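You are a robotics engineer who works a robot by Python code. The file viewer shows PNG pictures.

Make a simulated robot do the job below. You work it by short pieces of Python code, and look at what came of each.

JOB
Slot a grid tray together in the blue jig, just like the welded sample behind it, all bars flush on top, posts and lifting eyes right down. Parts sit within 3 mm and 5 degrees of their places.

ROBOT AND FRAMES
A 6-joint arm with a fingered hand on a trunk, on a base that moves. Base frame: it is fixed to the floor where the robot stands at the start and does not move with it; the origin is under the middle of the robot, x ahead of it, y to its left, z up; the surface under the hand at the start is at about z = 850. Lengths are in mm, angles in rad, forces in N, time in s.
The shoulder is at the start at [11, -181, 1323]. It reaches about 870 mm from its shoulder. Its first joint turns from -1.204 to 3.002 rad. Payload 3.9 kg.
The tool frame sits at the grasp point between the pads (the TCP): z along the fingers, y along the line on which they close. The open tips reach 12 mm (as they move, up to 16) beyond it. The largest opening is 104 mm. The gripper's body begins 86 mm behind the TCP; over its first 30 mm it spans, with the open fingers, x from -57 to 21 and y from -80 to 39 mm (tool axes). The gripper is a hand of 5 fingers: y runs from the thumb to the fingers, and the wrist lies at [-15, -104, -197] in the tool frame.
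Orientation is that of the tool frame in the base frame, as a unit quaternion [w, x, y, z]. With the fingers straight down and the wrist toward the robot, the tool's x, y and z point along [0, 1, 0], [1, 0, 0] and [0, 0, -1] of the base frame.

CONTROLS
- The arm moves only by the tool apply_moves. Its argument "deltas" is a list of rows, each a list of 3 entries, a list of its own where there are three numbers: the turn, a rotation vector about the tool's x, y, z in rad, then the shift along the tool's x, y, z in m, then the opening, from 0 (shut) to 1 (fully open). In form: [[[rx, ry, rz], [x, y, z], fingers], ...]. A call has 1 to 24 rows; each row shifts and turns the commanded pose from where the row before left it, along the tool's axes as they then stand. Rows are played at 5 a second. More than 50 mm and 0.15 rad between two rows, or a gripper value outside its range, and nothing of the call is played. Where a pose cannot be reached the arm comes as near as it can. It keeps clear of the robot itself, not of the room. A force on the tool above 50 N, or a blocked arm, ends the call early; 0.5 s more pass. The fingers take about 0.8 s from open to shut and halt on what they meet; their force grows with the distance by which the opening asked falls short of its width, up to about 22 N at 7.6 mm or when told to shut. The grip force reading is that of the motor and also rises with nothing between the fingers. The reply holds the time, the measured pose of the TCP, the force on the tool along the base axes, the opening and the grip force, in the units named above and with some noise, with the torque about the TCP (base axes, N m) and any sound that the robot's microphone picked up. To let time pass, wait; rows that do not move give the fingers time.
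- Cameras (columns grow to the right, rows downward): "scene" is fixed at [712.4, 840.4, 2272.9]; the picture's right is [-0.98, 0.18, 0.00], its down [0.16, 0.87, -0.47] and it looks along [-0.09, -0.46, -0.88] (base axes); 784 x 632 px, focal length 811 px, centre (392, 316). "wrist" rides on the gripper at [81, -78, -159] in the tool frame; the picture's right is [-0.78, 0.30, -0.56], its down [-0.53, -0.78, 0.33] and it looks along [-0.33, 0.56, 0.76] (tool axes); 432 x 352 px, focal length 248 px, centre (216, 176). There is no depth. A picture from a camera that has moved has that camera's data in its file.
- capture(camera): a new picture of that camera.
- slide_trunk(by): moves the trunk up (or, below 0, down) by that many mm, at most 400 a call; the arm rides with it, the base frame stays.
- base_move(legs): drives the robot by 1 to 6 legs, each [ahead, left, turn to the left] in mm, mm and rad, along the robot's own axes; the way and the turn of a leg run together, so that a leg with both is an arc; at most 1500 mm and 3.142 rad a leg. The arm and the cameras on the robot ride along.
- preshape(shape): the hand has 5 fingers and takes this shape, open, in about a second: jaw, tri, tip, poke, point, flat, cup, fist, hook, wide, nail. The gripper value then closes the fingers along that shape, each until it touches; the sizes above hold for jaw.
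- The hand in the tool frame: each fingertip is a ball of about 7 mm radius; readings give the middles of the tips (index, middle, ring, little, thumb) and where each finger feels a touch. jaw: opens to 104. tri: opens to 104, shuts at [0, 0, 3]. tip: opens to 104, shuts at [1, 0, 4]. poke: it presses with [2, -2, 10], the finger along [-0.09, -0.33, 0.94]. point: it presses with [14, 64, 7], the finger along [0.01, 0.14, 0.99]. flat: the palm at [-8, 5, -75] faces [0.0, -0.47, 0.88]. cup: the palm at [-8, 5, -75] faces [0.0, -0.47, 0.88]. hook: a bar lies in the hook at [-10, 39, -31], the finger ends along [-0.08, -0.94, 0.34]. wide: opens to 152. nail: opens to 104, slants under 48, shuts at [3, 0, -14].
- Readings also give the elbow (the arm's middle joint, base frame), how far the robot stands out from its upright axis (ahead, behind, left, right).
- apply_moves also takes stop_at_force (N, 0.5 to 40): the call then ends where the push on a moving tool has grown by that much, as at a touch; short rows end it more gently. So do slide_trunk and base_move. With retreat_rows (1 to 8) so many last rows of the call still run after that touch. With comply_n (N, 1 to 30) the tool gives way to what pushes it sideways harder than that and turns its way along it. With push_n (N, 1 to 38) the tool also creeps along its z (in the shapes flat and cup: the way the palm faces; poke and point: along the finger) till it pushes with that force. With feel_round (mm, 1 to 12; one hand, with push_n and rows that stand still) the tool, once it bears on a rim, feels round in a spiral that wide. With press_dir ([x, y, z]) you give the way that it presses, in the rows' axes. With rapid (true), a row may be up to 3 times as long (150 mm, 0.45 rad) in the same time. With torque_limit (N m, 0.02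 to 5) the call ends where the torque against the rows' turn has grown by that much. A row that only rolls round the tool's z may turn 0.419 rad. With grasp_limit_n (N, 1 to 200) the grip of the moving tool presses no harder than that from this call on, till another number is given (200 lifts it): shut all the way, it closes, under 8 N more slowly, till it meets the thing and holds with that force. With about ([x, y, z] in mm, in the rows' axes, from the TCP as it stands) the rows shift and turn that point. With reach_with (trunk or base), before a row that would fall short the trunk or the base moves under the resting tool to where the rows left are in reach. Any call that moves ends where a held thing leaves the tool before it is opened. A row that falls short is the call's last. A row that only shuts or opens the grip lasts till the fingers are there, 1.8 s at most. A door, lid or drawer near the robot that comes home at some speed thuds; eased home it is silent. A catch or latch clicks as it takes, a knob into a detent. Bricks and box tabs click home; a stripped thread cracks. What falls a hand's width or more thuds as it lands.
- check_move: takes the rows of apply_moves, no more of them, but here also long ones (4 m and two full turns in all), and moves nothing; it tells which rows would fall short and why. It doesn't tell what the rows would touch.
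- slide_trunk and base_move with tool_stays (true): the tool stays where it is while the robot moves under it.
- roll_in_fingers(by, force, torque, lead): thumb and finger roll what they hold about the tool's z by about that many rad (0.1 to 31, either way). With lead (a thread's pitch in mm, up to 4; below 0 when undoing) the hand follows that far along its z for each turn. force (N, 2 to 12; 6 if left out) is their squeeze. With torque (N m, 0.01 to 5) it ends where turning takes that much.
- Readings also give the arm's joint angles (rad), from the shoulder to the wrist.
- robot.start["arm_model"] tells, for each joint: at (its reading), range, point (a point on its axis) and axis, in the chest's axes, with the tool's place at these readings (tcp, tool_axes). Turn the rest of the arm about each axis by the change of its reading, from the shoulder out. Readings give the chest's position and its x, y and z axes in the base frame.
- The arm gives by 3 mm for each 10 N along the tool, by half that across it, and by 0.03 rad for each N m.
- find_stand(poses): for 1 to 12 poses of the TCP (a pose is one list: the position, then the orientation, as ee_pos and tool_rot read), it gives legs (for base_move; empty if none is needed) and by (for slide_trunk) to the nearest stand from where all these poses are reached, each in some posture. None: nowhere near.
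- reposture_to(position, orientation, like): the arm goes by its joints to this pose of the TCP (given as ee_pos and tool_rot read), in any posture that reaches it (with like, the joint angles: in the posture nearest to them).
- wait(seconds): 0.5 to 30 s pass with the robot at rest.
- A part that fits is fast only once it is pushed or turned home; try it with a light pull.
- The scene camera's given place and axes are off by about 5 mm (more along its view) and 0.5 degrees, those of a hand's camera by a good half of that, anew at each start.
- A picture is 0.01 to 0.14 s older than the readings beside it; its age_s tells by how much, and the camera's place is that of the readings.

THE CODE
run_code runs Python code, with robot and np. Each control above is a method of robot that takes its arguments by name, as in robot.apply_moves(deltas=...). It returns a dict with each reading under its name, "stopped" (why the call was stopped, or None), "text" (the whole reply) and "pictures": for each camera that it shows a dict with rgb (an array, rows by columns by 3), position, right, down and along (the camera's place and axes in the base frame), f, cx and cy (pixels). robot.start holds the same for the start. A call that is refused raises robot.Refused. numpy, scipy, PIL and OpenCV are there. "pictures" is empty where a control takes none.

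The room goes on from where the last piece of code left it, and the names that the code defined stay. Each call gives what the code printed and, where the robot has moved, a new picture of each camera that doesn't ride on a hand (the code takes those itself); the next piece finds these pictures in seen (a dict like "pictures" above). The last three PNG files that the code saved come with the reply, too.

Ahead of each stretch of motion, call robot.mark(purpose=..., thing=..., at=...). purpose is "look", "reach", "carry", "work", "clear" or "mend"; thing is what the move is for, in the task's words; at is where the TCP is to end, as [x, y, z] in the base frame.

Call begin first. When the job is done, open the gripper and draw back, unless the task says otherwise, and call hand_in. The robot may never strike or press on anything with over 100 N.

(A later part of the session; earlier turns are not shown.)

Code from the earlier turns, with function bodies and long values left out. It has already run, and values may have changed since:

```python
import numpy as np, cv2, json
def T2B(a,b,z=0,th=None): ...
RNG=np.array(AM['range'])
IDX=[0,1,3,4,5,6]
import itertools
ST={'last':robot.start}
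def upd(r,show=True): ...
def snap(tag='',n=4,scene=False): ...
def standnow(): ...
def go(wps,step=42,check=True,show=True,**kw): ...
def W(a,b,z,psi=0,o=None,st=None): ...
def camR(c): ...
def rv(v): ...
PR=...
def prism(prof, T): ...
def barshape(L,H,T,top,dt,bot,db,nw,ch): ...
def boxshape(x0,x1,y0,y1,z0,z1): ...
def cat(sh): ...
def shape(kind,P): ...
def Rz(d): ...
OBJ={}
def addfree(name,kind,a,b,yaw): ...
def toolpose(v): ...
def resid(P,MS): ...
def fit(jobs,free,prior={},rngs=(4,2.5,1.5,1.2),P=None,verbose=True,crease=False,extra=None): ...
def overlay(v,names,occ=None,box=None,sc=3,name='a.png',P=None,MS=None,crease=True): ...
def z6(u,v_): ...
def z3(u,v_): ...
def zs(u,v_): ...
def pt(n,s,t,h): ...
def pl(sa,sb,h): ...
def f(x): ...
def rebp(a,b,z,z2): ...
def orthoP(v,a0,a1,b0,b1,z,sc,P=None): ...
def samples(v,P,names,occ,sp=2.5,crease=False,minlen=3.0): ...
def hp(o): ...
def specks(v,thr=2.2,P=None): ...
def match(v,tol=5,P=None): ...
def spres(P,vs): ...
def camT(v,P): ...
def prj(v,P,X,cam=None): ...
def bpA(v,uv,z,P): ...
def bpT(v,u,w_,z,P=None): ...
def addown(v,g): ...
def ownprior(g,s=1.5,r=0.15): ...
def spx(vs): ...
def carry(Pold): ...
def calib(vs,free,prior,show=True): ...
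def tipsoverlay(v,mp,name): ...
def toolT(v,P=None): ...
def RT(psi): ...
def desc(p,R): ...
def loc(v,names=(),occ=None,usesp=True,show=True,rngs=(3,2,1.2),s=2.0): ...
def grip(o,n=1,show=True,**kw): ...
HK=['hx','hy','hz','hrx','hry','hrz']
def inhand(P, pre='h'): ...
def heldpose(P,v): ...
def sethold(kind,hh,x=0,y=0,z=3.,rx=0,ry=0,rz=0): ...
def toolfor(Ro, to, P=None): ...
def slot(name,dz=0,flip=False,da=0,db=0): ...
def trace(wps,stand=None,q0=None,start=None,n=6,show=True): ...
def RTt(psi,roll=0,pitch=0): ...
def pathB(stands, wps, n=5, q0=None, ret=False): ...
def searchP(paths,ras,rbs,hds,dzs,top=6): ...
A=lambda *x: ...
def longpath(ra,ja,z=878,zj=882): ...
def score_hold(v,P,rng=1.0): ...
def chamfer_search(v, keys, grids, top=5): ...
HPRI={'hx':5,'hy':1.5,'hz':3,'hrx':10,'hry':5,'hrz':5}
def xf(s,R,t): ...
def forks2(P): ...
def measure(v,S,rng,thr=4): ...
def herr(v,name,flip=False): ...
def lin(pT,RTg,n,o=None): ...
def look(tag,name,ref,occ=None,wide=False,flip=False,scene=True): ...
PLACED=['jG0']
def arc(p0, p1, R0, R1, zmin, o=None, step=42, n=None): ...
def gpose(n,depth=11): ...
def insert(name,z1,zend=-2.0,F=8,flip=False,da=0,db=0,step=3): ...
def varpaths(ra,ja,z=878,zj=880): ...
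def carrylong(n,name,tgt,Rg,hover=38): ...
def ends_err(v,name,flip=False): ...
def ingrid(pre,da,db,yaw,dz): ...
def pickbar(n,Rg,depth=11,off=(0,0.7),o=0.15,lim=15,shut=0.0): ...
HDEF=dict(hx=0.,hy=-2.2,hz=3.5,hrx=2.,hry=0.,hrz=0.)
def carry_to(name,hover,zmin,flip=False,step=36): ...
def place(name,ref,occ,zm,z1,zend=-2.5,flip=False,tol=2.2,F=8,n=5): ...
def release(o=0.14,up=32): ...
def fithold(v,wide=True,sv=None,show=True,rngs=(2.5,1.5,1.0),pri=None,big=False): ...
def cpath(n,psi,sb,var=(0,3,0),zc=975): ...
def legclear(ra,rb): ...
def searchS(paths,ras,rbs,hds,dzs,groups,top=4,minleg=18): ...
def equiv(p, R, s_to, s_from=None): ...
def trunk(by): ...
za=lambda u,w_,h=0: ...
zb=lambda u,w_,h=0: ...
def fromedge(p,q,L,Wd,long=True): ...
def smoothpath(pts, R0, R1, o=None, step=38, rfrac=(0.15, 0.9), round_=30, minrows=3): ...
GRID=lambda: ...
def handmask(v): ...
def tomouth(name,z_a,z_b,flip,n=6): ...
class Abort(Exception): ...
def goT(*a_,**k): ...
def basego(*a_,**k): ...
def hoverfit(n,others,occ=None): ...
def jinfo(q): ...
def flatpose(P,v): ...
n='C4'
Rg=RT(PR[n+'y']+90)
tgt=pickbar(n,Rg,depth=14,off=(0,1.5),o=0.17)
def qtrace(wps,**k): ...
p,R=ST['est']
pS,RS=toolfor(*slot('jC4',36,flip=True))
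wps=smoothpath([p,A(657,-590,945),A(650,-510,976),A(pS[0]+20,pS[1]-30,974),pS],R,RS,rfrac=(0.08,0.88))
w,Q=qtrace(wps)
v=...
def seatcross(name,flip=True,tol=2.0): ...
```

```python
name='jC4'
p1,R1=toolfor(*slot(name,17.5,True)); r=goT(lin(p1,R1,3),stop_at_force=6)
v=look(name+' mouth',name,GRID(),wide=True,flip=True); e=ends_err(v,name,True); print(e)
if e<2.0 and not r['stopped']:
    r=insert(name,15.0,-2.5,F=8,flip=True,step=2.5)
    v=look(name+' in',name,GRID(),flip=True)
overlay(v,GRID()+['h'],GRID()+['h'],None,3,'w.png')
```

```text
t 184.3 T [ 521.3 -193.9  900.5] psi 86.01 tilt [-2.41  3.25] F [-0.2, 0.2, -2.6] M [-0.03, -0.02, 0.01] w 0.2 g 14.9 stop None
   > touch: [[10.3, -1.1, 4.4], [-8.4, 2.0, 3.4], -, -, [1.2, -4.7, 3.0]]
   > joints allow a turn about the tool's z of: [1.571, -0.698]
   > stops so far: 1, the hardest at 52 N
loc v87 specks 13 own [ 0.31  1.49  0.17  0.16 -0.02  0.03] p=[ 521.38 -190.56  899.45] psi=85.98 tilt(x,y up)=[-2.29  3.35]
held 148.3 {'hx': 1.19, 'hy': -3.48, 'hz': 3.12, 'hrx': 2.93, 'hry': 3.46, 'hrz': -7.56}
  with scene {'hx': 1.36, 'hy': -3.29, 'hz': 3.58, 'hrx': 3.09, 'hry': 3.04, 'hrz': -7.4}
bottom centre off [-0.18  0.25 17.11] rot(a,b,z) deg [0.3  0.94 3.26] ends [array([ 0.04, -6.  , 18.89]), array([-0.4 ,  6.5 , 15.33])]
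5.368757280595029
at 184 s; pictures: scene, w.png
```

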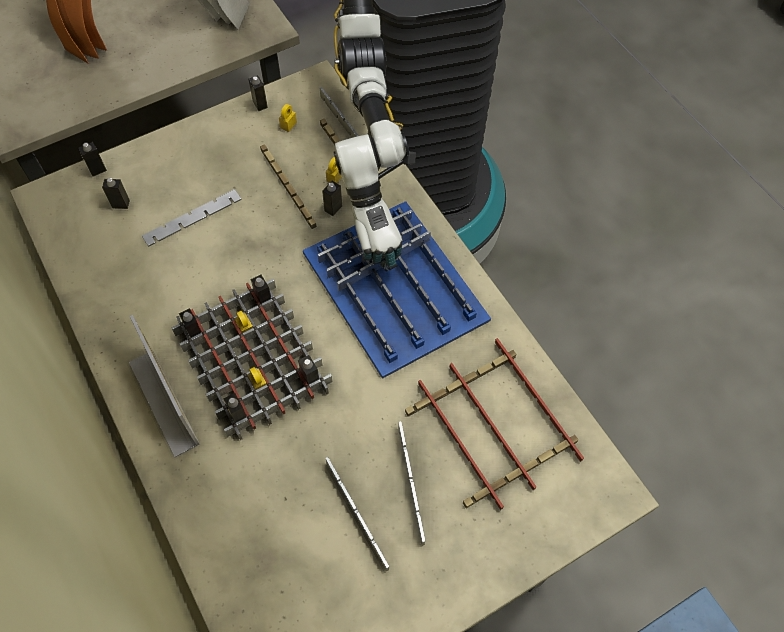

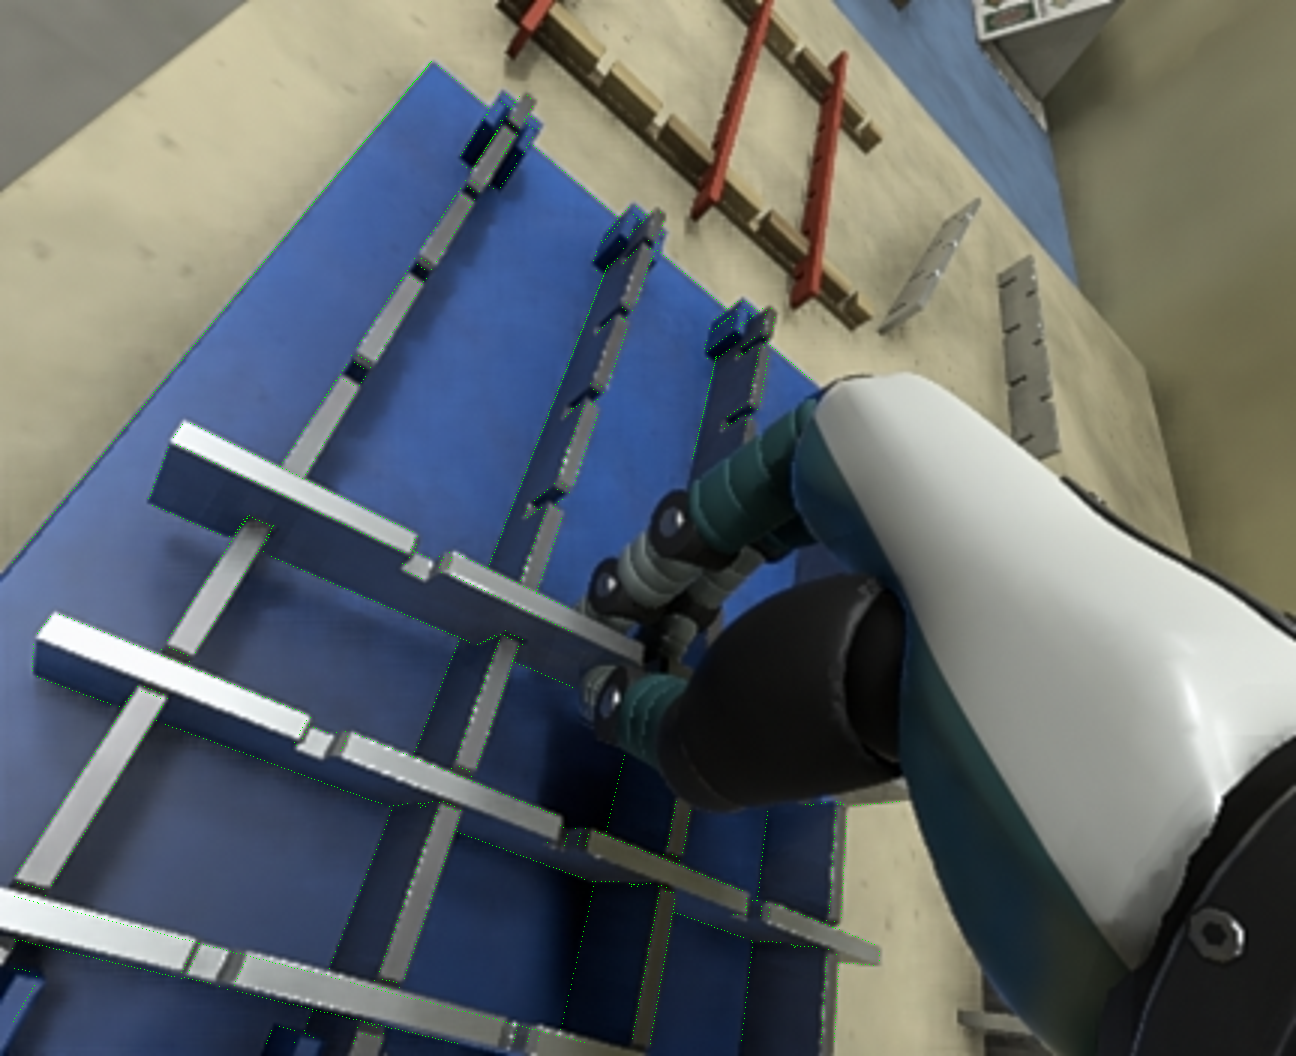

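```python
p1,R1=toolfor(*slot(name,16.8,True)); r=goT(lin(p1,R1,4),stop_at_force=6)
v=look(name+' mouth',name,GRID(),wide=True,flip=True); e=ends_err(v,name,True); print(e)
if e<2.0 and not r['stopped']:
    r=insert(name,15.0,-2.5,F=8,flip=True,step=2.5)
    v=look(name+' in',name,GRID(),flip=True)
overlay(v,GRID()+['h'],GRID()+['h'],None,3,'w.png')
```

```text
t 185.4 T [ 521.8 -193.9  900. ] psi 83.03 tilt [-3.65  2.82] F [-1.3, -0.6, -1.7] M [-0.02, 0.03, 0.02] w 0.2 g 15.5 stop None
   > touch: [[9.8, -1.5, 4.2], [-8.1, 2.2, 3.6], -, -, [1.8, -4.1, 2.9]]
   > joints allow a turn about the tool's z of: [1.571, -0.873]
   > stops so far: 1, the hardest at 52 N
loc v89 specks 12 own [ 1.41  2.08  0.13  0.18 -0.14  0.02] p=[ 521.93 -190.61  898.39] psi=83.11 tilt(x,y up)=[-3.6   3.11]
held 149.0 {'hx': 1.26, 'hy': -3.47, 'hz': 3.15, 'hrx': 2.83, 'hry': 4.22, 'hrz': -7.44}
  with scene {'hx': 1.36, 'hy': -3.3, 'hz': 3.69, 'hrx': 2.98, 'hry': 4.14, 'hrz': -7.38}
bottom centre off [ 0.35  0.2  16.  ] rot(a,b,z) deg [0.06 0.42 0.22] ends [array([ 0.36, -0.22, 16.81]), array([ 0.35,  0.61, 15.2 ])]
0.6414496762571633
t 187.4 T [ 520.5 -192.2  883.1] psi 82.6 tilt [-4.12  3.02] F [-0.5, -0.7, -0.6] M [-0.04, 0.02, 0.01] w 0.2 g 14.7 stop None
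   > touch: [[10.1, -1.2, 4.4], [-8.8, 1.9, 3.8], -, -, [2.8, -4.0, 2.9]]
   > joints allow a turn about the tool's z of: [1.571, -0.873]
   > stops so far: 1, the hardest at 52 N
loc v91 specks 5 own [ 2.62  3.07 -0.53  0.02 -0.15  0.09] p=[ 521.27 -190.25  882.39] psi=82.63 tilt(x,y up)=[-4.09  3.15]
held 127.6 {'hx': 1.14, 'hy': -3.38, 'hz': 2.93, 'hrx': 3.28, 'hry': 4.32, 'hrz': -7.7}
  with scene {'hx': 1.3, 'hy': -3.13, 'hz': 3.68, 'hrx': 3.46, 'hry': 4.17, 'hrz': -7.62}
bottom centre off [-0.09  0.52  0.23] rot(a,b,z) deg [-0.4   0.04 -0.03] ends [array([-0.09,  0.58,  0.31]), array([-0.09,  0.46,  0.15])]
at 187 s; pictures: scene, w.png
```

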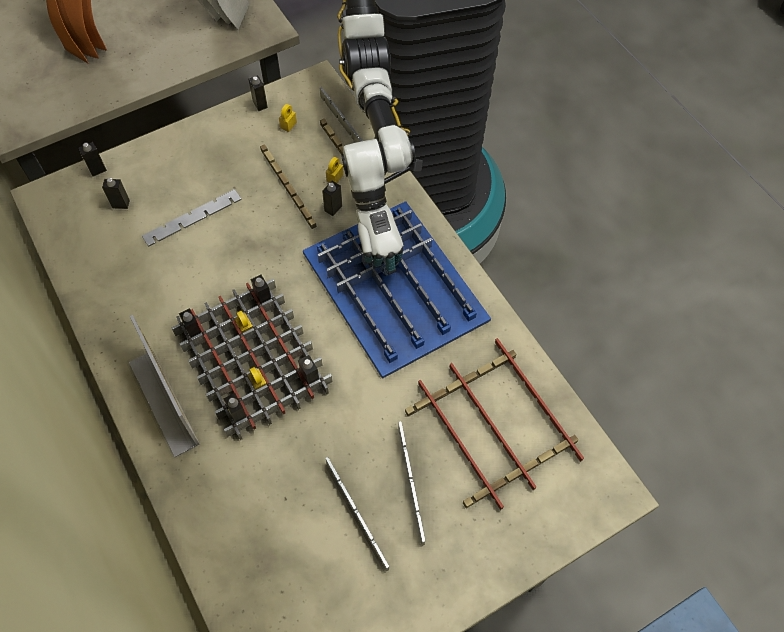

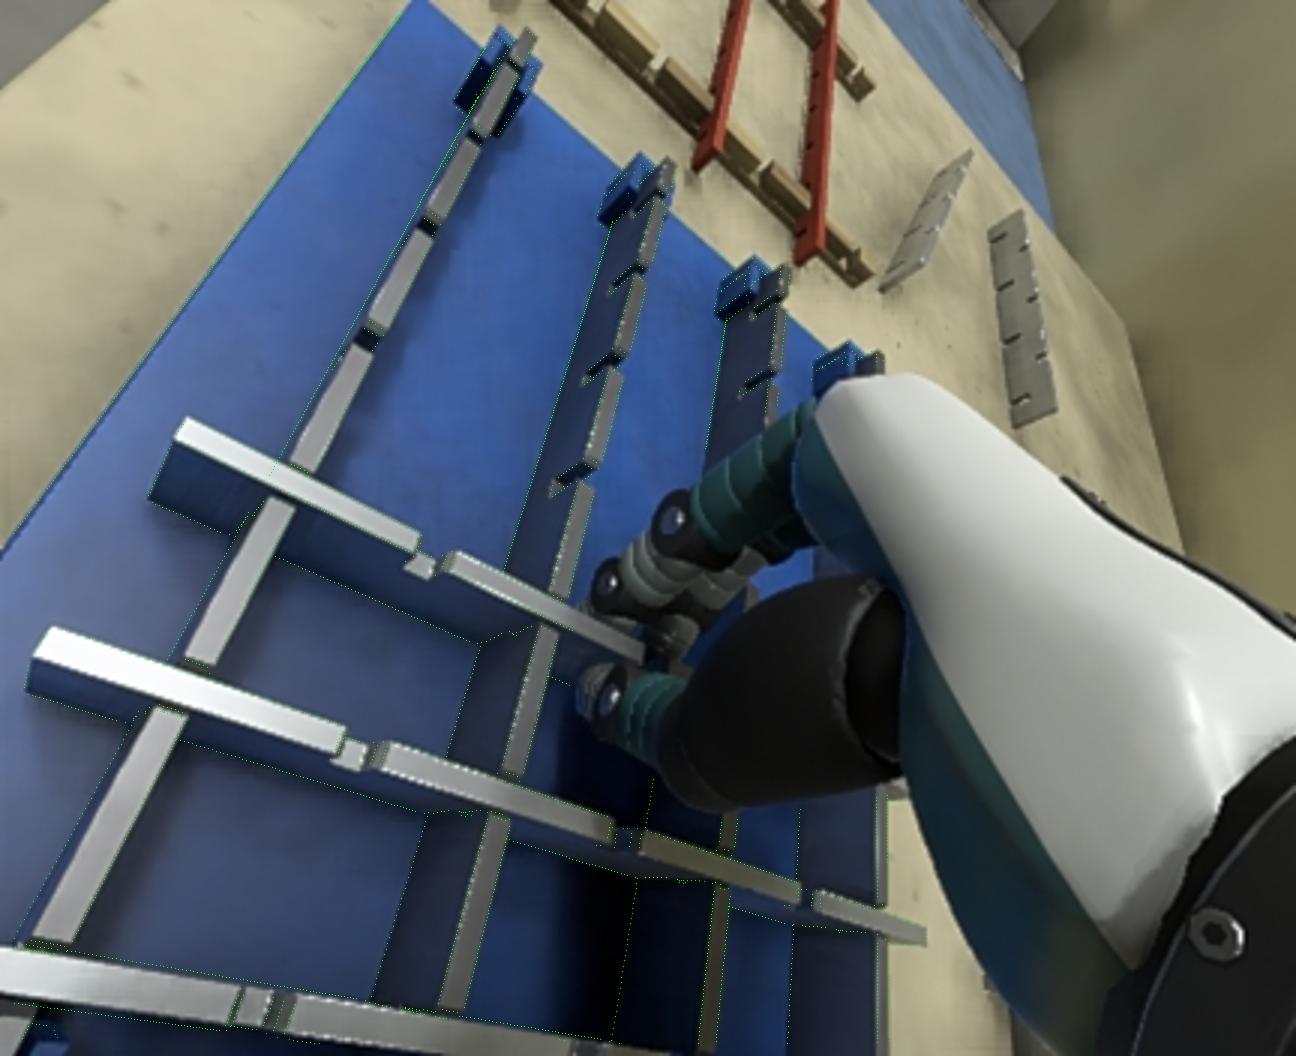

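```python
p,R=release(0.15); PLACED.append('jC4'); print(ST['last']['force'])
print(standnow())
print([k for k in PR if k.startswith('F')],[round(PR[k],2) for k in PR if k.startswith('F')]); print(OBJ['F'][1](PR,None))
print(HDEF,HPRI,HK)
```

```text
t 188.7 T [ 519.1 -191.8  880.8] psi 82.7 tilt [-4.    2.91] F [0.2, 0.7, 0.3] M [-0.02, 0.01, -0.05] w 15.7 g 0.1 stop None
   > mean force: [0.07, -0.28, 0.5]
   > joints allow a turn about the tool's z of: [1.571, -0.873]
   > stops so far: 1, the hardest at 52 N
[[8.7, 15.2, 3.6], [-8.9, 14.9, 4.9], [-24.9, -7.3, -55.6], [-37.3, -8.3, -64.7], [-0.7, -16.3, 2.5]]
[0.2, 0.7, 0.3]
(np.float64(74.23191842108909), np.float64(-756.5008078564919), np.float64(1.292170137357117), -62.0)
['Fa', 'Fb', 'Fy'] [np.float64(807.65), np.float64(-512.77), np.float64(3.4)]
(array([[ 9.98236836e-01, -1.31798382e-17,  5.93567146e-02],
       [ 5.93567146e-02,  2.21653104e-16, -9.98236836e-01],
       [ 0.00000000e+00,  1.00000000e+00,  2.22044605e-16]]), array([ 806.78016033, -498.16020234,  853.80413139]))
{'hx': 0.0, 'hy': -2.2, 'hz': 3.5, 'hrx': 2.0, 'hry': 0.0, 'hrz': 0.0} {'hx': 5, 'hy': 1.5, 'hz': 3, 'hrx': 10, 'hry': 5, 'hrz': 5} ['hx', 'hy', 'hz', 'hrx', 'hry', 'hrz']
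at 189 s; pictures: scene
```

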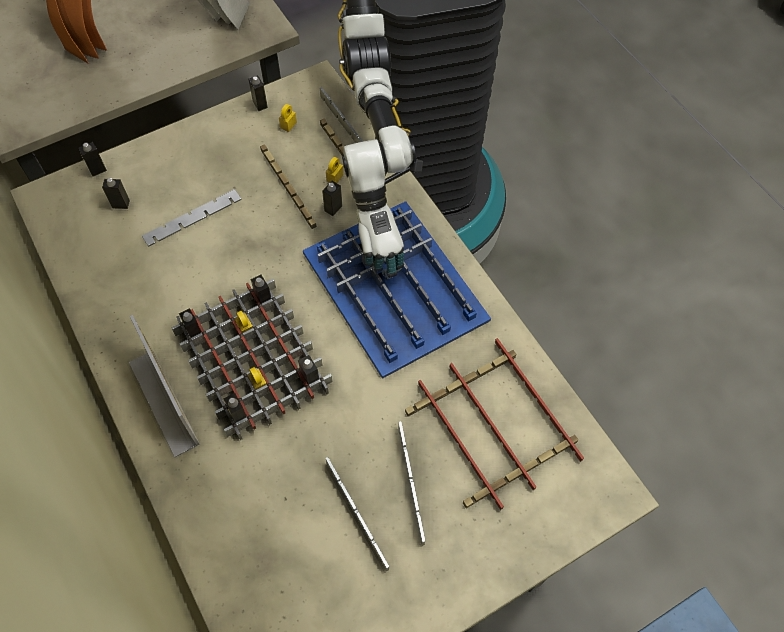

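```python
print(desc(A(0,0,0),RTt(90,-38)))
Fa,Fb,Fy=PR['Fa'],PR['Fb'],PR['Fy']
def Fpath(roll=-38,sb=-134): return [(A(Fa,Fb,900),RT(90+Fy)),(A(Fa,Fb,853),RT(90+Fy)),(A(Fa,Fb,900),RT(90+Fy)),(A(720,-400,960),RT(90)),(A(560,-200,940),RTt(90,roll)),(A(520,sb,895),RTt(90,roll)),(A(520,sb,930),RT(90)),(A(520,-154,880),RTt(90,4))]
s0=standnow()
for ro in (-30,-38,-45):
    print(ro,pathB([s0],Fpath(ro),q0=ST['last']['joint angles']).round(2))
st,M=searchP([Fpath()],[40,74],[-756,-700,-640,-580,-520],[0.7,0.9,1.1,1.3],[-100,-62,0],top=12)
```

```text
p=[0. 0. 0.] psi=90.00 tilt(x,y up)=[  0.   -35.27]
-30 [[ 0.4   0.18  0.4   0.65 -0.98 -1.48 -0.06  0.29]]
-38 [[ 0.4   0.18  0.4   0.65 -1.23 -1.74 -1.16  0.29]]
-45 [[ 0.4   0.18  0.4   0.65 -1.43 -1.96 -1.3   0.29]]
[74.0, -520.0, 0.9, -62.0] [-0.01]
[74.0, -520.0, 0.9, -100.0] [-0.04]
[74.0, -520.0, 1.1, 0.0] [-0.17]
[74.0, -580.0, 1.1, -100.0] [-0.52]
[74.0, -580.0, 1.1, -62.0] [-0.6]
[40.0, -520.0, 0.9, -100.0] [-0.77]
[74.0, -520.0, 1.1, -100.0] [-0.8]
[74.0, -640.0, 1.3, 0.0] [-0.86]
[74.0, -580.0, 0.9, -100.0] [-0.88]
[40.0, -640.0, 1.3, -62.0] [-0.9]
[74.0, -580.0, 0.9, -62.0] [-0.91]
[40.0, -520.0, 0.7, -100.0] [-0.99]
t 0.5
at 189 s; pictures: none, as the robot has not moved
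```

```python
st,M=searchP([Fpath(-35)],[60,95],[-560,-500,-440,-380,-320,-260],[0.3,0.5,0.7,0.9,1.1],[-160,-110,-62,0],top=14)
def c5path(psi): 
    a,b=PR['C5a'],PR['C5b']; return [(A(a,b,910),RT(psi)),(A(a,b,869),RT(psi)),(A(a,b,920),RT(psi)),(A(a+10,b+20,975),RT(psi))]
for psi in (181.6,1.6):
    print(psi); st2,M2=searchP([c5path(psi)],[-150,-50,50,95],[-700,-600,-520,-440,-360,-280,-200],[-0.3,0,0.3,0.6,0.9,1.2],[-110,-62,0],top=10)
```

```text
[60.0, -560.0, 1.1, -62.0] [0.09]
[95.0, -560.0, 1.1, 0.0] [0.]
[95.0, -500.0, 0.7, -110.0] [-0.04]
[60.0, -560.0, 1.1, -110.0] [-0.05]
[60.0, -500.0, 0.9, -110.0] [-0.06]
[95.0, -500.0, 0.7, -62.0] [-0.07]
[95.0, -500.0, 0.9, -62.0] [-0.11]
[95.0, -560.0, 0.9, -110.0] [-0.12]
[95.0, -440.0, 0.9, -62.0] [-0.12]
[95.0, -500.0, 0.9, -110.0] [-0.13]
[95.0, -500.0, 0.7, -160.0] [-0.13]
[95.0, -560.0, 0.9, -160.0] [-0.14]
[95.0, -440.0, 0.7, -110.0] [-0.15]
[95.0, -500.0, 0.9, 0.0] [-0.16]
t 0.7
181.6
[-50.0, -360.0, 0.6, -110.0] [0.31]
[50.0, -700.0, 1.2, 0.0] [0.27]
[50.0, -700.0, 1.2, -62.0] [0.25]
[-50.0, -700.0, 1.2, -62.0] [0.24]
[-50.0, -700.0, 1.2, 0.0] [0.2]
[95.0, -700.0, 1.2, 0.0] [0.2]
[50.0, -200.0, 0.3, -62.0] [0.16]
[95.0, -280.0, 0.3, -62.0] [0.15]
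[-50.0, -520.0, 0.9, -62.0] [0.13]
[95.0, -700.0, 1.2, -62.0] [0.12]
t 0.8
1.6
[-150.0, -200.0, 0.3, 0.0] [0.54]
[-150.0, -280.0, 0.3, 0.0] [0.51]
[-50.0, -200.0, 0.0, 0.0] [0.41]
[-150.0, -440.0, 0.6, 0.0] [0.4]
[-150.0, -200.0, 0.0, 0.0] [0.38]
[-150.0, -280.0, 0.3, -62.0] [0.33]
[-150.0, -600.0, 0.9, 0.0] [0.33]
[-150.0, -360.0, 0.3, 0.0] [0.33]
[-150.0, -700.0, 1.2, 0.0] [0.3]
[-150.0, -440.0, 0.6, -62.0] [0.29]
t 0.7
at 189 s; pictures: none, as the robot has not moved
```

```python
st=list(itertools.product([20,50,80,100],[-620,-590,-560,-530,-500],[0.9,1.0,1.1,1.2,1.3],[-110,-85,-62,-30,0]))
M=pathB(st,Fpath(-35)); o=np.argsort(-M.min(1))[:10]
for i in o: print(st[i],M[i].round(2),round(legclear(*st[i][:2])))
def Spath(roll=-35,sb=-134): return [(A(520,sb,960),RT(90)),(A(520,sb,930),RTt(90,roll)),(A(520,sb,895),RTt(90,roll)),(A(520,sb,930),RT(90)),(A(520,-154,880),RTt(90,4))]
def C5full(psi): return c5path(psi)+[(A(520,-150,965),RTt(88,4)),(A(520,-114,880),RTt(86,4))]
for psi in (181.6,1.6):
    print(psi); st2,M2=searchP([Spath(),C5full(psi)],[-150,-100,-50,0,50,95],[-700,-620,-560,-500,-440,-360,-280,-200],[0,0.3,0.5,0.7,0.9,1.1,1.3],[-110,-62,0],top=8)
```

```text
(80, -530, 1.1, 0) [0.37 0.11 0.37 0.31 0.14 0.35 0.07 0.11] 60
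(80, -560, 1.1, -30) [0.44 0.35 0.44 0.47 0.14 0.18 0.11 0.06] 48
(80, -560, 1.1, -62) [0.39 0.43 0.39 0.26 0.06 0.3  0.15 0.08] 48
(50, -560, 1.1, -85) [0.28 0.14 0.28 0.42 0.06 0.17 0.22 0.07] 75
(80, -560, 1.0, -85) [0.55 0.5  0.55 0.61 0.03 0.09 0.18 0.03] 48
(100, -590, 1.1, -85) [0.35 0.53 0.35 0.23 0.02 0.11 0.18 0.04] 18
(80, -530, 0.9, -85) [0.49 0.42 0.49 0.48 0.01 0.15 0.16 0.02] 60
(80, -560, 1.1, -85) [0.31 0.43 0.31 0.06 0.   0.27 0.16 0.02] 48
(80, -530, 0.9, -62) [0.51 0.29 0.51 0.52 0.06 0.13 0.13 0.  ] 60
(80, -500, 1.0, -30) [ 0.41  0.22  0.41  0.52  0.05  0.26 -0.    0.01] 75
181.6
[-100.0, -280.0, 0.7, 0.0] [ 0.15 -0.  ]
[-50.0, -360.0, 0.7, 0.0] [-0.01  0.05]
[50.0, -440.0, 0.7, 0.0] [-0.09 -0.03]
[0.0, -280.0, 0.5, 0.0] [ 0.  -0.1]
[-50.0, -200.0, 0.5, 0.0] [ 0.17 -0.18]
[50.0, -360.0, 0.5, -110.0] [-0.08 -0.19]
[-150.0, -200.0, 0.7, 0.0] [-0.05 -0.2 ]
[95.0, -500.0, 0.7, -62.0] [-0.07 -0.23]
t 3.8
1.6
[50.0, -500.0, 0.9, 0.0] [-0.05 -0.16]
[0.0, -200.0, 0.0, 0.0] [-0.19 -0.14]
[50.0, -560.0, 1.3, 0.0] [ 0.3  -0.21]
[95.0, -560.0, 1.3, 0.0] [ 0.22 -0.21]
[0.0, -200.0, 0.0, -62.0] [-0.22 -0.03]
[95.0, -500.0, 1.3, 0.0] [ 0.08 -0.22]
[95.0, -440.0, 0.9, 0.0] [-0.13 -0.23]
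[95.0, -500.0, 1.1, 0.0] [ 0.04 -0.23]
t 3.7
at 189 s; pictures: none, as the robot has not moved
```

```python
print(RNG.round(2),IDX)
for S in [(80,-560,1.1,-45),(80,-545,1.1,-20),(70,-560,1.12,-62)]:
    M,qs=pathB([S],Fpath(-35),ret=True); print(S,M.round(2))
    P_=Fpath(-35); w,q=trace(P_[1:],stand=S,q0=qs[0][0],start=P_[0],n=1,show=True)
```

```text
[[-1.15  2.97]
 [-0.4   2.57]
 [ 0.    0.  ]
 [ 0.03  2.51]
 [-2.86  2.86]
 [-2.01  2.01]
 [-3.    3.  ]] [0, 1, 3, 4, 5, 6]
(80, -560, 1.1, -45) [[0.42 0.41 0.42 0.38 0.1  0.24 0.13 0.07]]
[ 808. -513.  853.] [ 0.25  1.06  0.    0.92  1.62 -1.21 -1.23] err 0.0 mg 0.79 col 228 elbow [ 535. -704. 1128.]
[ 808. -513.  900.] [ 0.14  1.19  0.    1.07  1.74 -1.19 -1.12] err 0.0 mg 0.82 col 248 elbow [ 541. -732. 1159.]
[ 720. -400.  960.] [-0.02  1.28  0.    1.67  1.55 -0.98 -0.46] err 0.0 mg 0.85 col 261 elbow [ 541. -754. 1181.]
[ 560. -200.  940.] [ 0.85  0.04  0.    1.08  0.05 -1.91 -0.49] err 0.0 mg 0.1 col 107 elbow [ 381. -402. 1082.]
[ 520. -134.  895.] [ 1.   -0.07  0.    0.64 -0.03 -1.61 -0.41] err 0.0 mg 0.33 col 137 elbow [ 358. -361. 1125.]
[ 520. -134.  930.] [ 0.55  0.05  0.    1.55  0.33 -1.52 -0.4 ] err 0.0 mg 0.45 col 41 elbow [ 352. -464. 1013.]
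[ 520. -154.  880.] [ 0.41  0.1   0.    1.59  0.41 -1.35 -0.43] err 0.0 mg 0.5 col 29 elbow [ 347. -508.  987.]
(80, -545, 1.1, -20) [[0.41 0.29 0.41 0.35 0.12 0.31 0.09 0.08]]
[ 808. -513.  853.] [ 0.29  1.02  0.    0.8   1.6  -1.22 -1.34] err 0.0 mg 0.76 col 222 elbow [ 534. -678. 1146.]
[ 808. -513.  900.] [ 0.14  1.15  0.    1.    1.74 -1.18 -1.2 ] err 0.0 mg 0.82 col 242 elbow [ 538. -714. 1174.]
[ 720. -400.  960.] [-0.12  1.31  0.    1.65  1.6  -0.89 -0.51] err 0.0 mg 0.86 col 265 elbow [ 540. -747. 1213.]
[ 560. -200.  940.] [ 0.78  0.06  0.    1.13  0.06 -1.88 -0.49] err 0.0 mg 0.12 col 91 elbow [ 379. -402. 1089.]
[ 520. -134.  895.] [ 0.92 -0.06  0.    0.71 -0.02 -1.61 -0.42] err 0.0 mg 0.34 col 117 elbow [ 355. -359. 1127.]
[ 520. -134.  930.] [ 0.49  0.07  0.    1.57  0.35 -1.48 -0.41] err 0.0 mg 0.47 col 33 elbow [ 349. -468. 1025.]
[ 520. -154.  880.] [ 0.35  0.12  0.    1.6   0.43 -1.3  -0.45] err 0.0 mg 0.52 col 31 elbow [ 344. -512. 1004.]
(70, -560, 1.12, -62) [[0.35 0.35 0.35 0.16 0.07 0.29 0.19 0.12]]
[ 808. -513.  853.] [ 0.25  1.1   0.    0.9   1.65 -1.23 -1.23] err 0.0 mg 0.77 col 235 elbow [ 533. -700. 1123.]
[ 808. -513.  900.] [ 0.14  1.23  0.    1.04  1.78 -1.2  -1.13] err 0.0 mg 0.8 col 256 elbow [ 538. -727. 1156.]
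[ 720. -400.  960.] [-0.09  1.41  0.    1.65  1.69 -0.9  -0.49] err 0.0 mg 0.87 col 282 elbow [ 542. -751. 1204.]
[ 560. -200.  940.] [ 0.87  0.08  0.    1.1   0.08 -1.94 -0.49] err 0.0 mg 0.07 col 117 elbow [ 382. -399. 1072.]
[ 520. -134.  895.] [ 1.01 -0.04  0.    0.69 -0.01 -1.66 -0.42] err 0.0 mg 0.34 col 140 elbow [ 355. -360. 1109.]
[ 520. -134.  930.] [ 0.57  0.1   0.    1.57  0.37 -1.55 -0.37] err 0.0 mg 0.46 col 54 elbow [ 357. -462. 1000.]
[ 520. -154.  880.] [ 0.42  0.15  0.    1.62  0.44 -1.38 -0.4 ] err 0.0 mg 0.55 col 44 elbow [ 353. -508.  974.]
at 189 s; pictures: none, as the robot has not moved
```

```python
SN=(70,-560,1.12)
pe,Re=equiv(A(Fa,Fb,922),RT(90+Fy),SN+(-62,)); print(desc(pe,Re))
p,R=ST['est']
wps=[(p+A(0,0,7),R,0.15,7)]+smoothpath([p+A(0,0,7),A(p[0],p[1],935),A(660,-370,936),pe],R,Re,o=0.15,rfrac=(0.14,0.95),round_=45)
w,Q=qtrace(wps)
```

```text
p=[ 792.88 -583.6   922.  ] psi=103.27 tilt(x,y up)=[0. 0.]
margin 0.36 q1max 1.36 maxstep 0.18 rows 20 end q [ 0.01  1.36  0.    1.12  1.97 -1.12 -1.12]
at 189 s; pictures: none, as the robot has not moved
```

```python
robot.mark(purpose='clear',thing='cross bar',at=T2B(*(p+A(0,0,45))).tolist())
r=goT(wps[:6])
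robot.mark(purpose='mend',thing='fallen cross bar',at=T2B(Fa,Fb,855).tolist())
r=goT(wps[6:])
r=basego(*SN)
r=upd(robot.preshape(shape='nail')); ST['open']=1.0; print(r['fingertips'])
v=snap('F hover'); loc(v,[],None,s=6)
overlay(v,['F'],['F'],None,3,'w.png')
```

```text
t 190.4 T [ 558.2 -241.6  935.5] psi 83.6 tilt [-3.88  2.66] F [0.4, -0.3, -0.3] M [0.0, 0.0, -0.02] w 15.7 g 0.0 stop None
   > joints allow a turn about the tool's z of: [2.094, -1.047]
   > stops so far: 1, the hardest at 52 N
t 194.3 T [ 790.5 -588.1  924.2] psi 102.71 tilt [ 0.03 -0.11] F [-0.5, 0.4, 0.5] M [-0.01, -0.01, 0.01] w 15.7 g 0.0 stop None
   > joints allow a turn about the tool's z of: [0.0, -0.524]
   > stops so far: 1, the hardest at 52 N
t 196.5 T [ 804.  -513.7  925. ] psi 92.79 tilt [ 0.16 -0.2 ] F [-0.5, 0.2, 0.3] M [0.02, 0.01, 0.0] w 15.7 g 0.1 stop None
   > stops so far: 1, the hardest at 52 N
stand [  68.24 -555.2     1.12  -62.  ] p=[ 806.11 -511.54  922.  ] psi=93.13 tilt(x,y up)=[-0.  0.]
t 197.4 T [ 803.5 -515.   924.8] psi 92.67 tilt [ 0.25 -0.07] F [0.1, 0.5, 0.2] M [0.01, 0.01, 0.0] w 91.6 g 0.1 stop None
   > stops so far: 1, the hardest at 52 N
[[0.9, 56.2, 2.8], [-8.8, -3.9, -44.9], [-24.9, -6.7, -54.8], [-36.3, -7.5, -62.3], [-0.1, -59.6, 1.6]]
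loc v93 specks 75 own [-0.31  3.15 -0.01  0.   -0.06 -0.03] p=[ 803.31 -512.13  923.76] psi=92.72 tilt(x,y up)=[0.12 0.07]
at 198 s; pictures: scene, w.png
```

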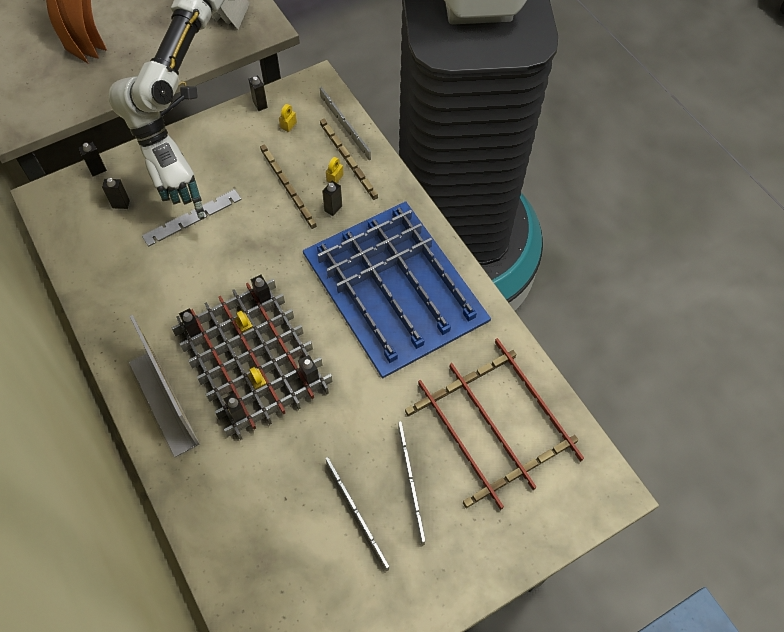

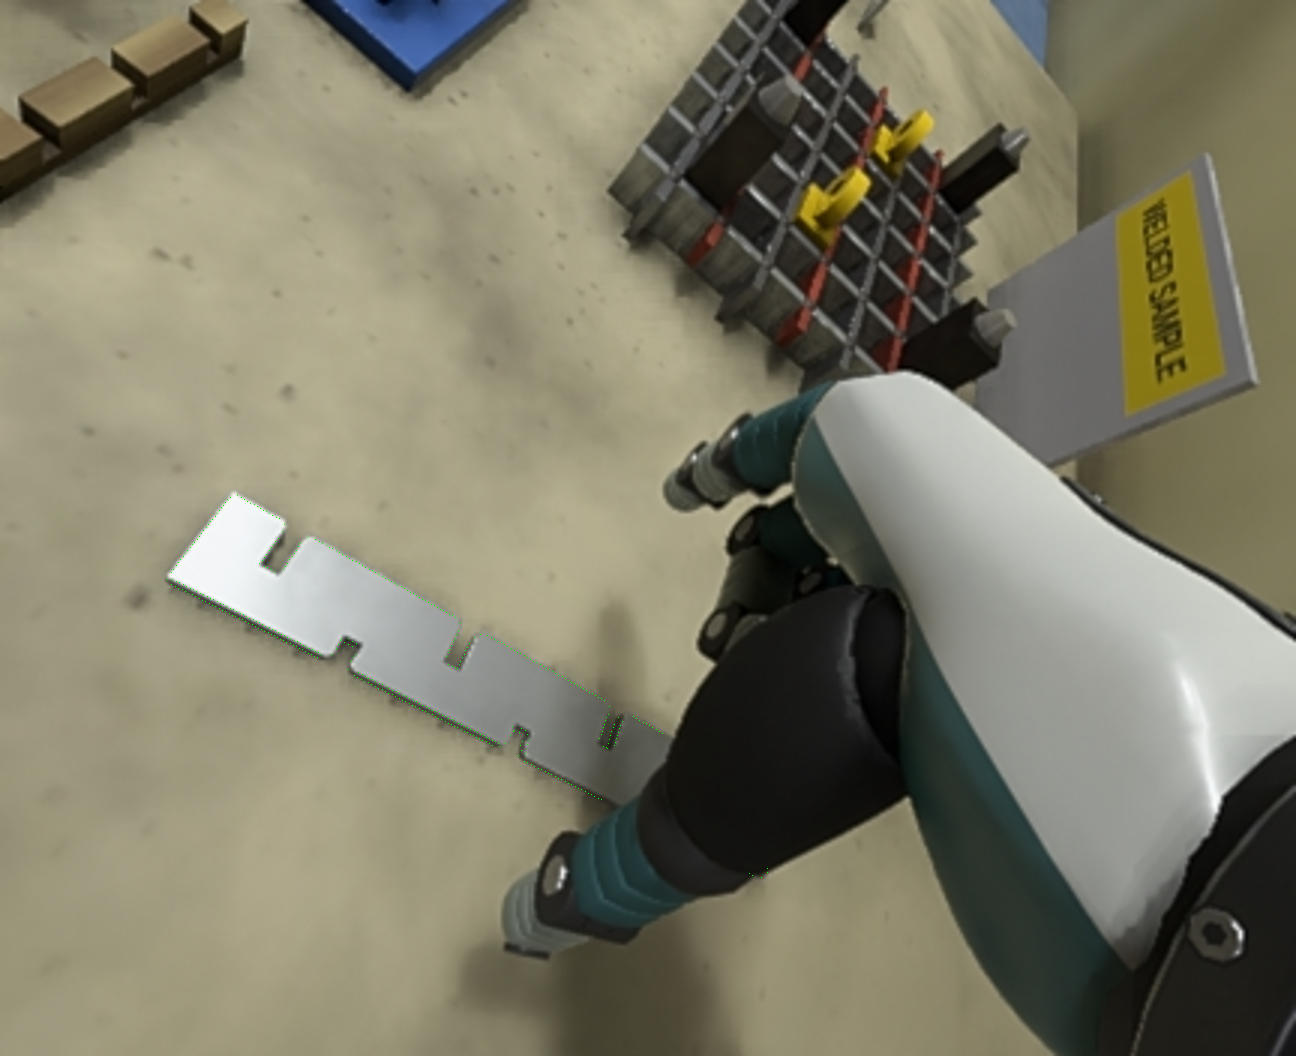

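```python
fit([(v,['F'],['F'])],['Fa','Fb','Fy'],{'Fa':2,'Fb':2,'Fy':2},rngs=(2.5,1.5,1),crease=True)
Fa,Fb,Fy=PR['Fa'],PR['Fb'],PR['Fy']; Rg=RT(90+Fy); p,R=ST['est']
pg=A(Fa,Fb,880)-Rg@A(2,0,0)
r=goT([(p+(pg-p)*f_,Rg,o_,20) for f_,o_ in ((0.12,0.8),(0.35,0.6),(0.62,0.45),(0.85,0.385),(1,0.385))]+[(pg,Rg,0.385,20)])
print(r['fingertips'],r['opening'] if 'opening' in r else '')
v=snap('F low'); loc(v,[],None,s=3)
overlay(v,['F'],['F'],None,3,'w.png')
```

```text
n 198 mad 0.112 Fa=807.51±0.13 Fb=-512.88±0.12 Fy=3.47±0.10
t 202.5 T [ 809.6 -515.2  881.9] psi 93.37 tilt [ 0.36 -0.04] F [0.1, 0.6, 0.4] M [0.01, 0.02, -0.01] w 41.0 g 0.0 stop None
   > joints allow a turn about the tool's z of: [0.349, -0.349]
   > stops so far: 1, the hardest at 52 N
[[1.7, 26.6, -13.4], [-8.3, -4.3, -46.8], [-24.9, -6.7, -54.8], [-36.3, -7.5, -62.3], [0.6, -28.7, -14.8]] 
loc v94 specks 53 own [ 0.66  1.93 -0.76  0.05  0.01  0.02] p=[ 809.22 -512.71  879.79] psi=93.29 tilt(x,y up)=[0.29 0.15]
at 203 s; pictures: scene, w.png
```

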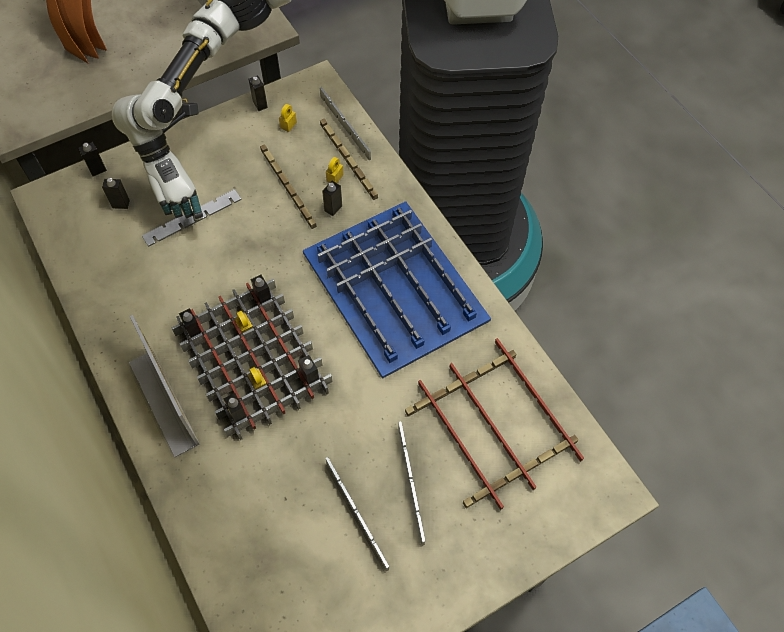

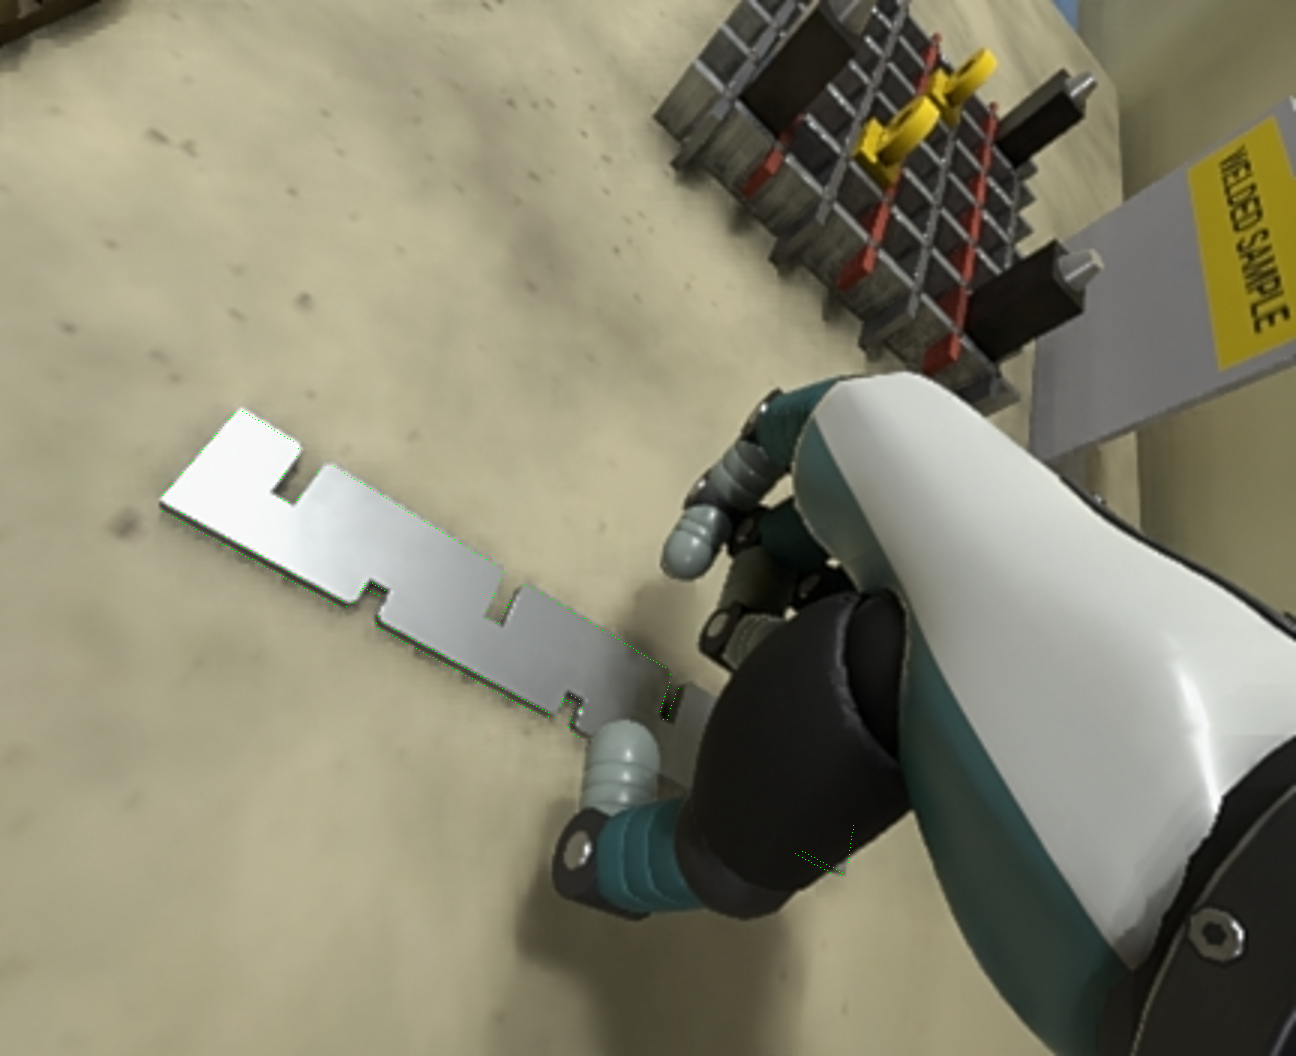

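```python
fit([(v,['F'],['F'])],['Fa','Fb','Fy'],{'Fa':1,'Fb':1,'Fy':1},rngs=(1.5,1),crease=True)
Fa,Fb,Fy=PR['Fa'],PR['Fb'],PR['Fy']; Rg=RT(90+Fy)
pg=A(Fa,Fb,849.5)-Rg@A(1.7,-0.9,0)
r=goT([(pg+A(0,0,12),Rg,0.385,10),(pg,Rg,0.385,6)],stop_at_force=5)
z0=[[0,0,0],[0,0,0],0.385]
r=upd(robot.apply_moves(deltas=[z0]*5,push_n=3)); print(r['fingertips'])
v=snap('F down'); loc(v,[],None,s=3)
overlay(v,['F'],['F'],None,3,'w.png')
```

```text
n 220 mad 0.175 Fa=807.64±0.10 Fb=-512.62±0.12 Fy=3.42±0.10
t 204.2 T [ 810.8 -515.1  851.1] psi 93.73 tilt [-0.15 -0.38] F [0.1, -0.1, -0.1] M [0.01, -0.02, -0.03] w 41.0 g 0.0 stop None
   > joints allow a turn about the tool's z of: [0.524, -0.175]
   > stops so far: 1, the hardest at 52 N
t 205.6 T [ 810.4 -514.5  844.3] psi 93.73 tilt [-0.15 -0.38] F [0.1, -0.2, -0.4] M [-0.01, -0.01, 0.0] w 41.0 g 0.1 stop None
   > mean force: [0.16, 0.19, -0.02]
   > joints allow a turn about the tool's z of: [0.524, -0.175]
   > stops so far: 1, the hardest at 52 N
[[1.7, 26.6, -13.4], [-8.3, -4.3, -46.8], [-24.9, -6.7, -54.8], [-36.3, -7.5, -62.3], [0.6, -28.7, -14.8]]
loc v95 specks 42 own [ 0.54  2.45 -0.41  0.11 -0.06  0.07] p=[ 809.38 -511.24  843.19] psi=93.82 tilt(x,y up)=[-0.1  -0.13]
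at 206 s; pictures: scene, w.png
```

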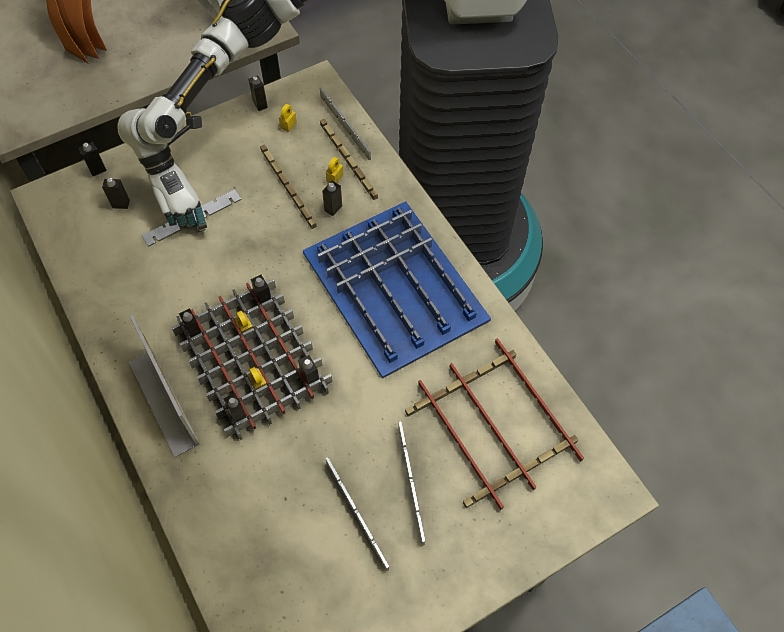

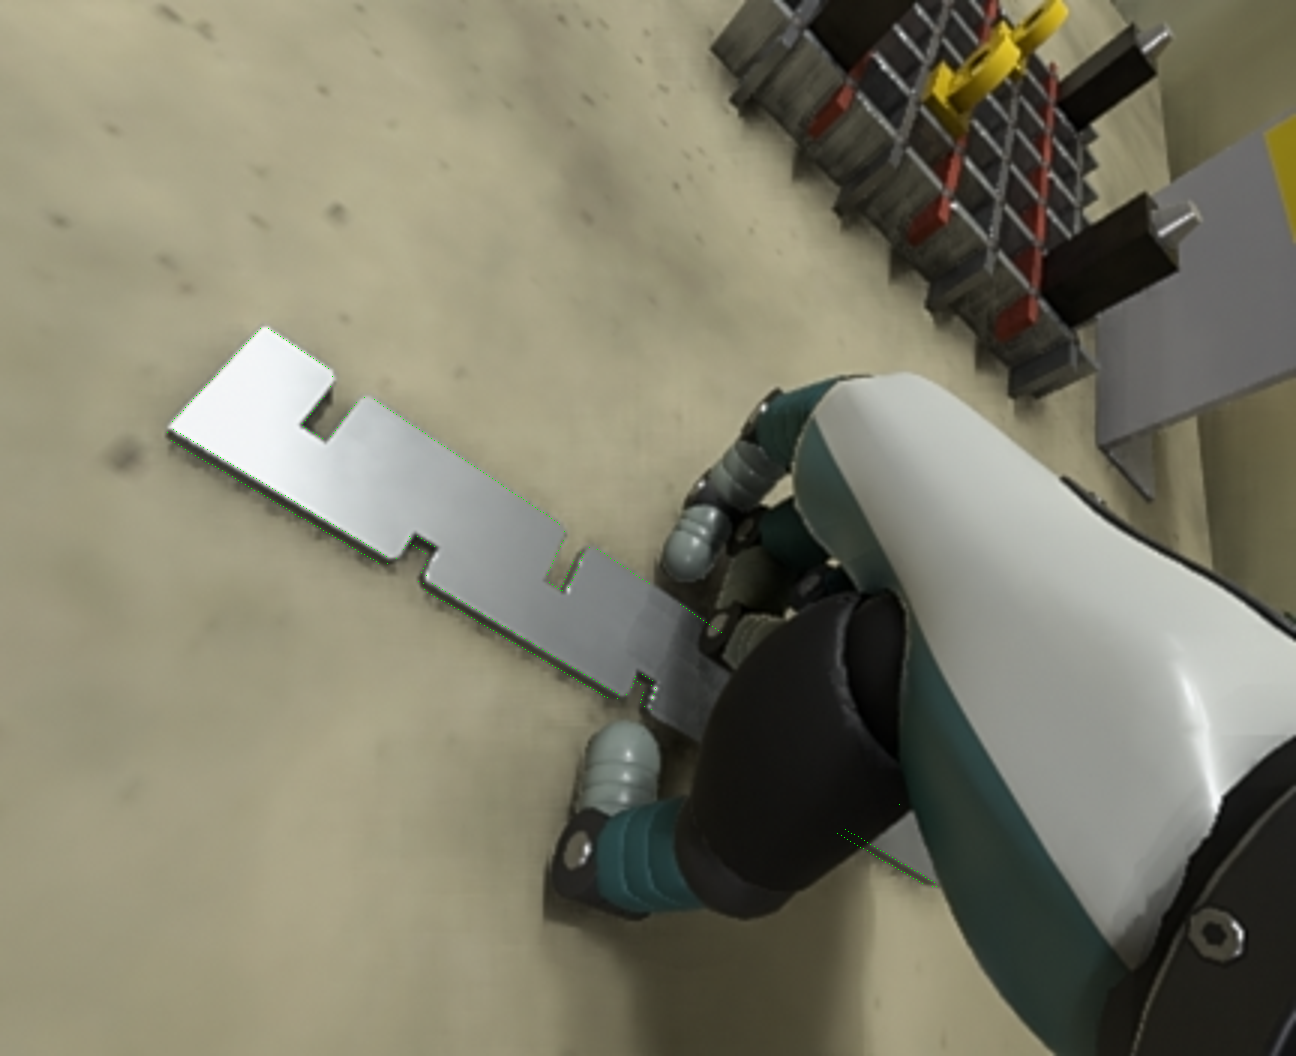

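```python
r=upd(robot.apply_moves(deltas=[z0]*4,push_n=3)); print(r['fingertips'])
```

```text
t 206.7 T [ 810.1 -513.5  842.2] psi 93.73 tilt [-0.09 -0.14] F [-0.2, 0.2, 3.6] M [0.04, 0.07, -0.01] w 41.3 g 0.0 stop None
   > mean force: [0.42, 0.37, 2.07]
   > touch: [[5.2, 24.2, -7.2], -, -, -, -]
   > joints allow a turn about the tool's z of: [0.524, -0.175]
   > stops so far: 1, the hardest at 52 N
[[1.2, 26.8, -15.1], [-8.3, -4.3, -46.8], [-24.9, -6.7, -54.8], [-36.3, -7.5, -62.3], [0.6, -28.7, -14.8]]
at 207 s; pictures: scene
```

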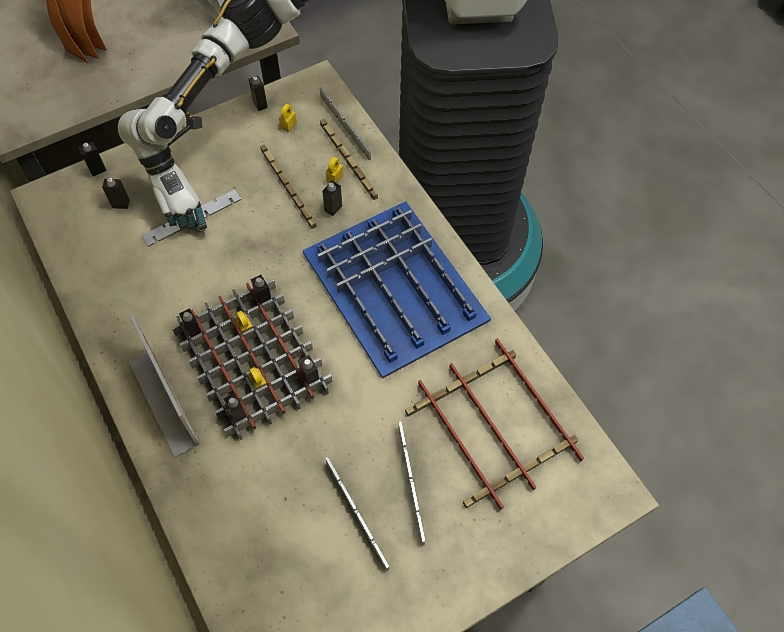

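```python
zc=[[0,0,0],[0,0,0],0.0]
r=upd(robot.apply_moves(deltas=[zc]*3,push_n=3.5,grasp_limit_n=6)); ST['open']=0.0; print(r['fingertips'])
v=snap('F shut'); loc(v,[],None,s=3)
overlay(v,['F'],['F'],None,3,'w.png')
```

```text
t 208.6 T [ 810.1 -513.4  842.6] psi 93.73 tilt [-0.2  -0.16] F [0.8, 1.6, 5.0] M [0.03, 0.05, 0.03] w 24.7 g 5.5 stop None
   > mean force: [-0.2, 0.52, 3.91]
   > touch: [[0.3, 13.6, -8.4], -, -, -, [3.6, -15.6, -11.5]]
   > joints allow a turn about the tool's z of: [0.524, -0.175]
   > stops so far: 1, the hardest at 52 N
[[2.0, 19.0, -14.7], [-10.0, -4.0, -55.1], [-24.9, -7.1, -61.4], [-36.8, -7.4, -68.2], [1.2, -20.1, -15.6]]
loc v96 specks 41 own [ 0.58  1.99  0.24  0.06 -0.09  0.03] p=[ 809.32 -510.74  842.38] psi=93.85 tilt(x,y up)=[-0.16 -0.02]
at 209 s; pictures: scene, w.png
```

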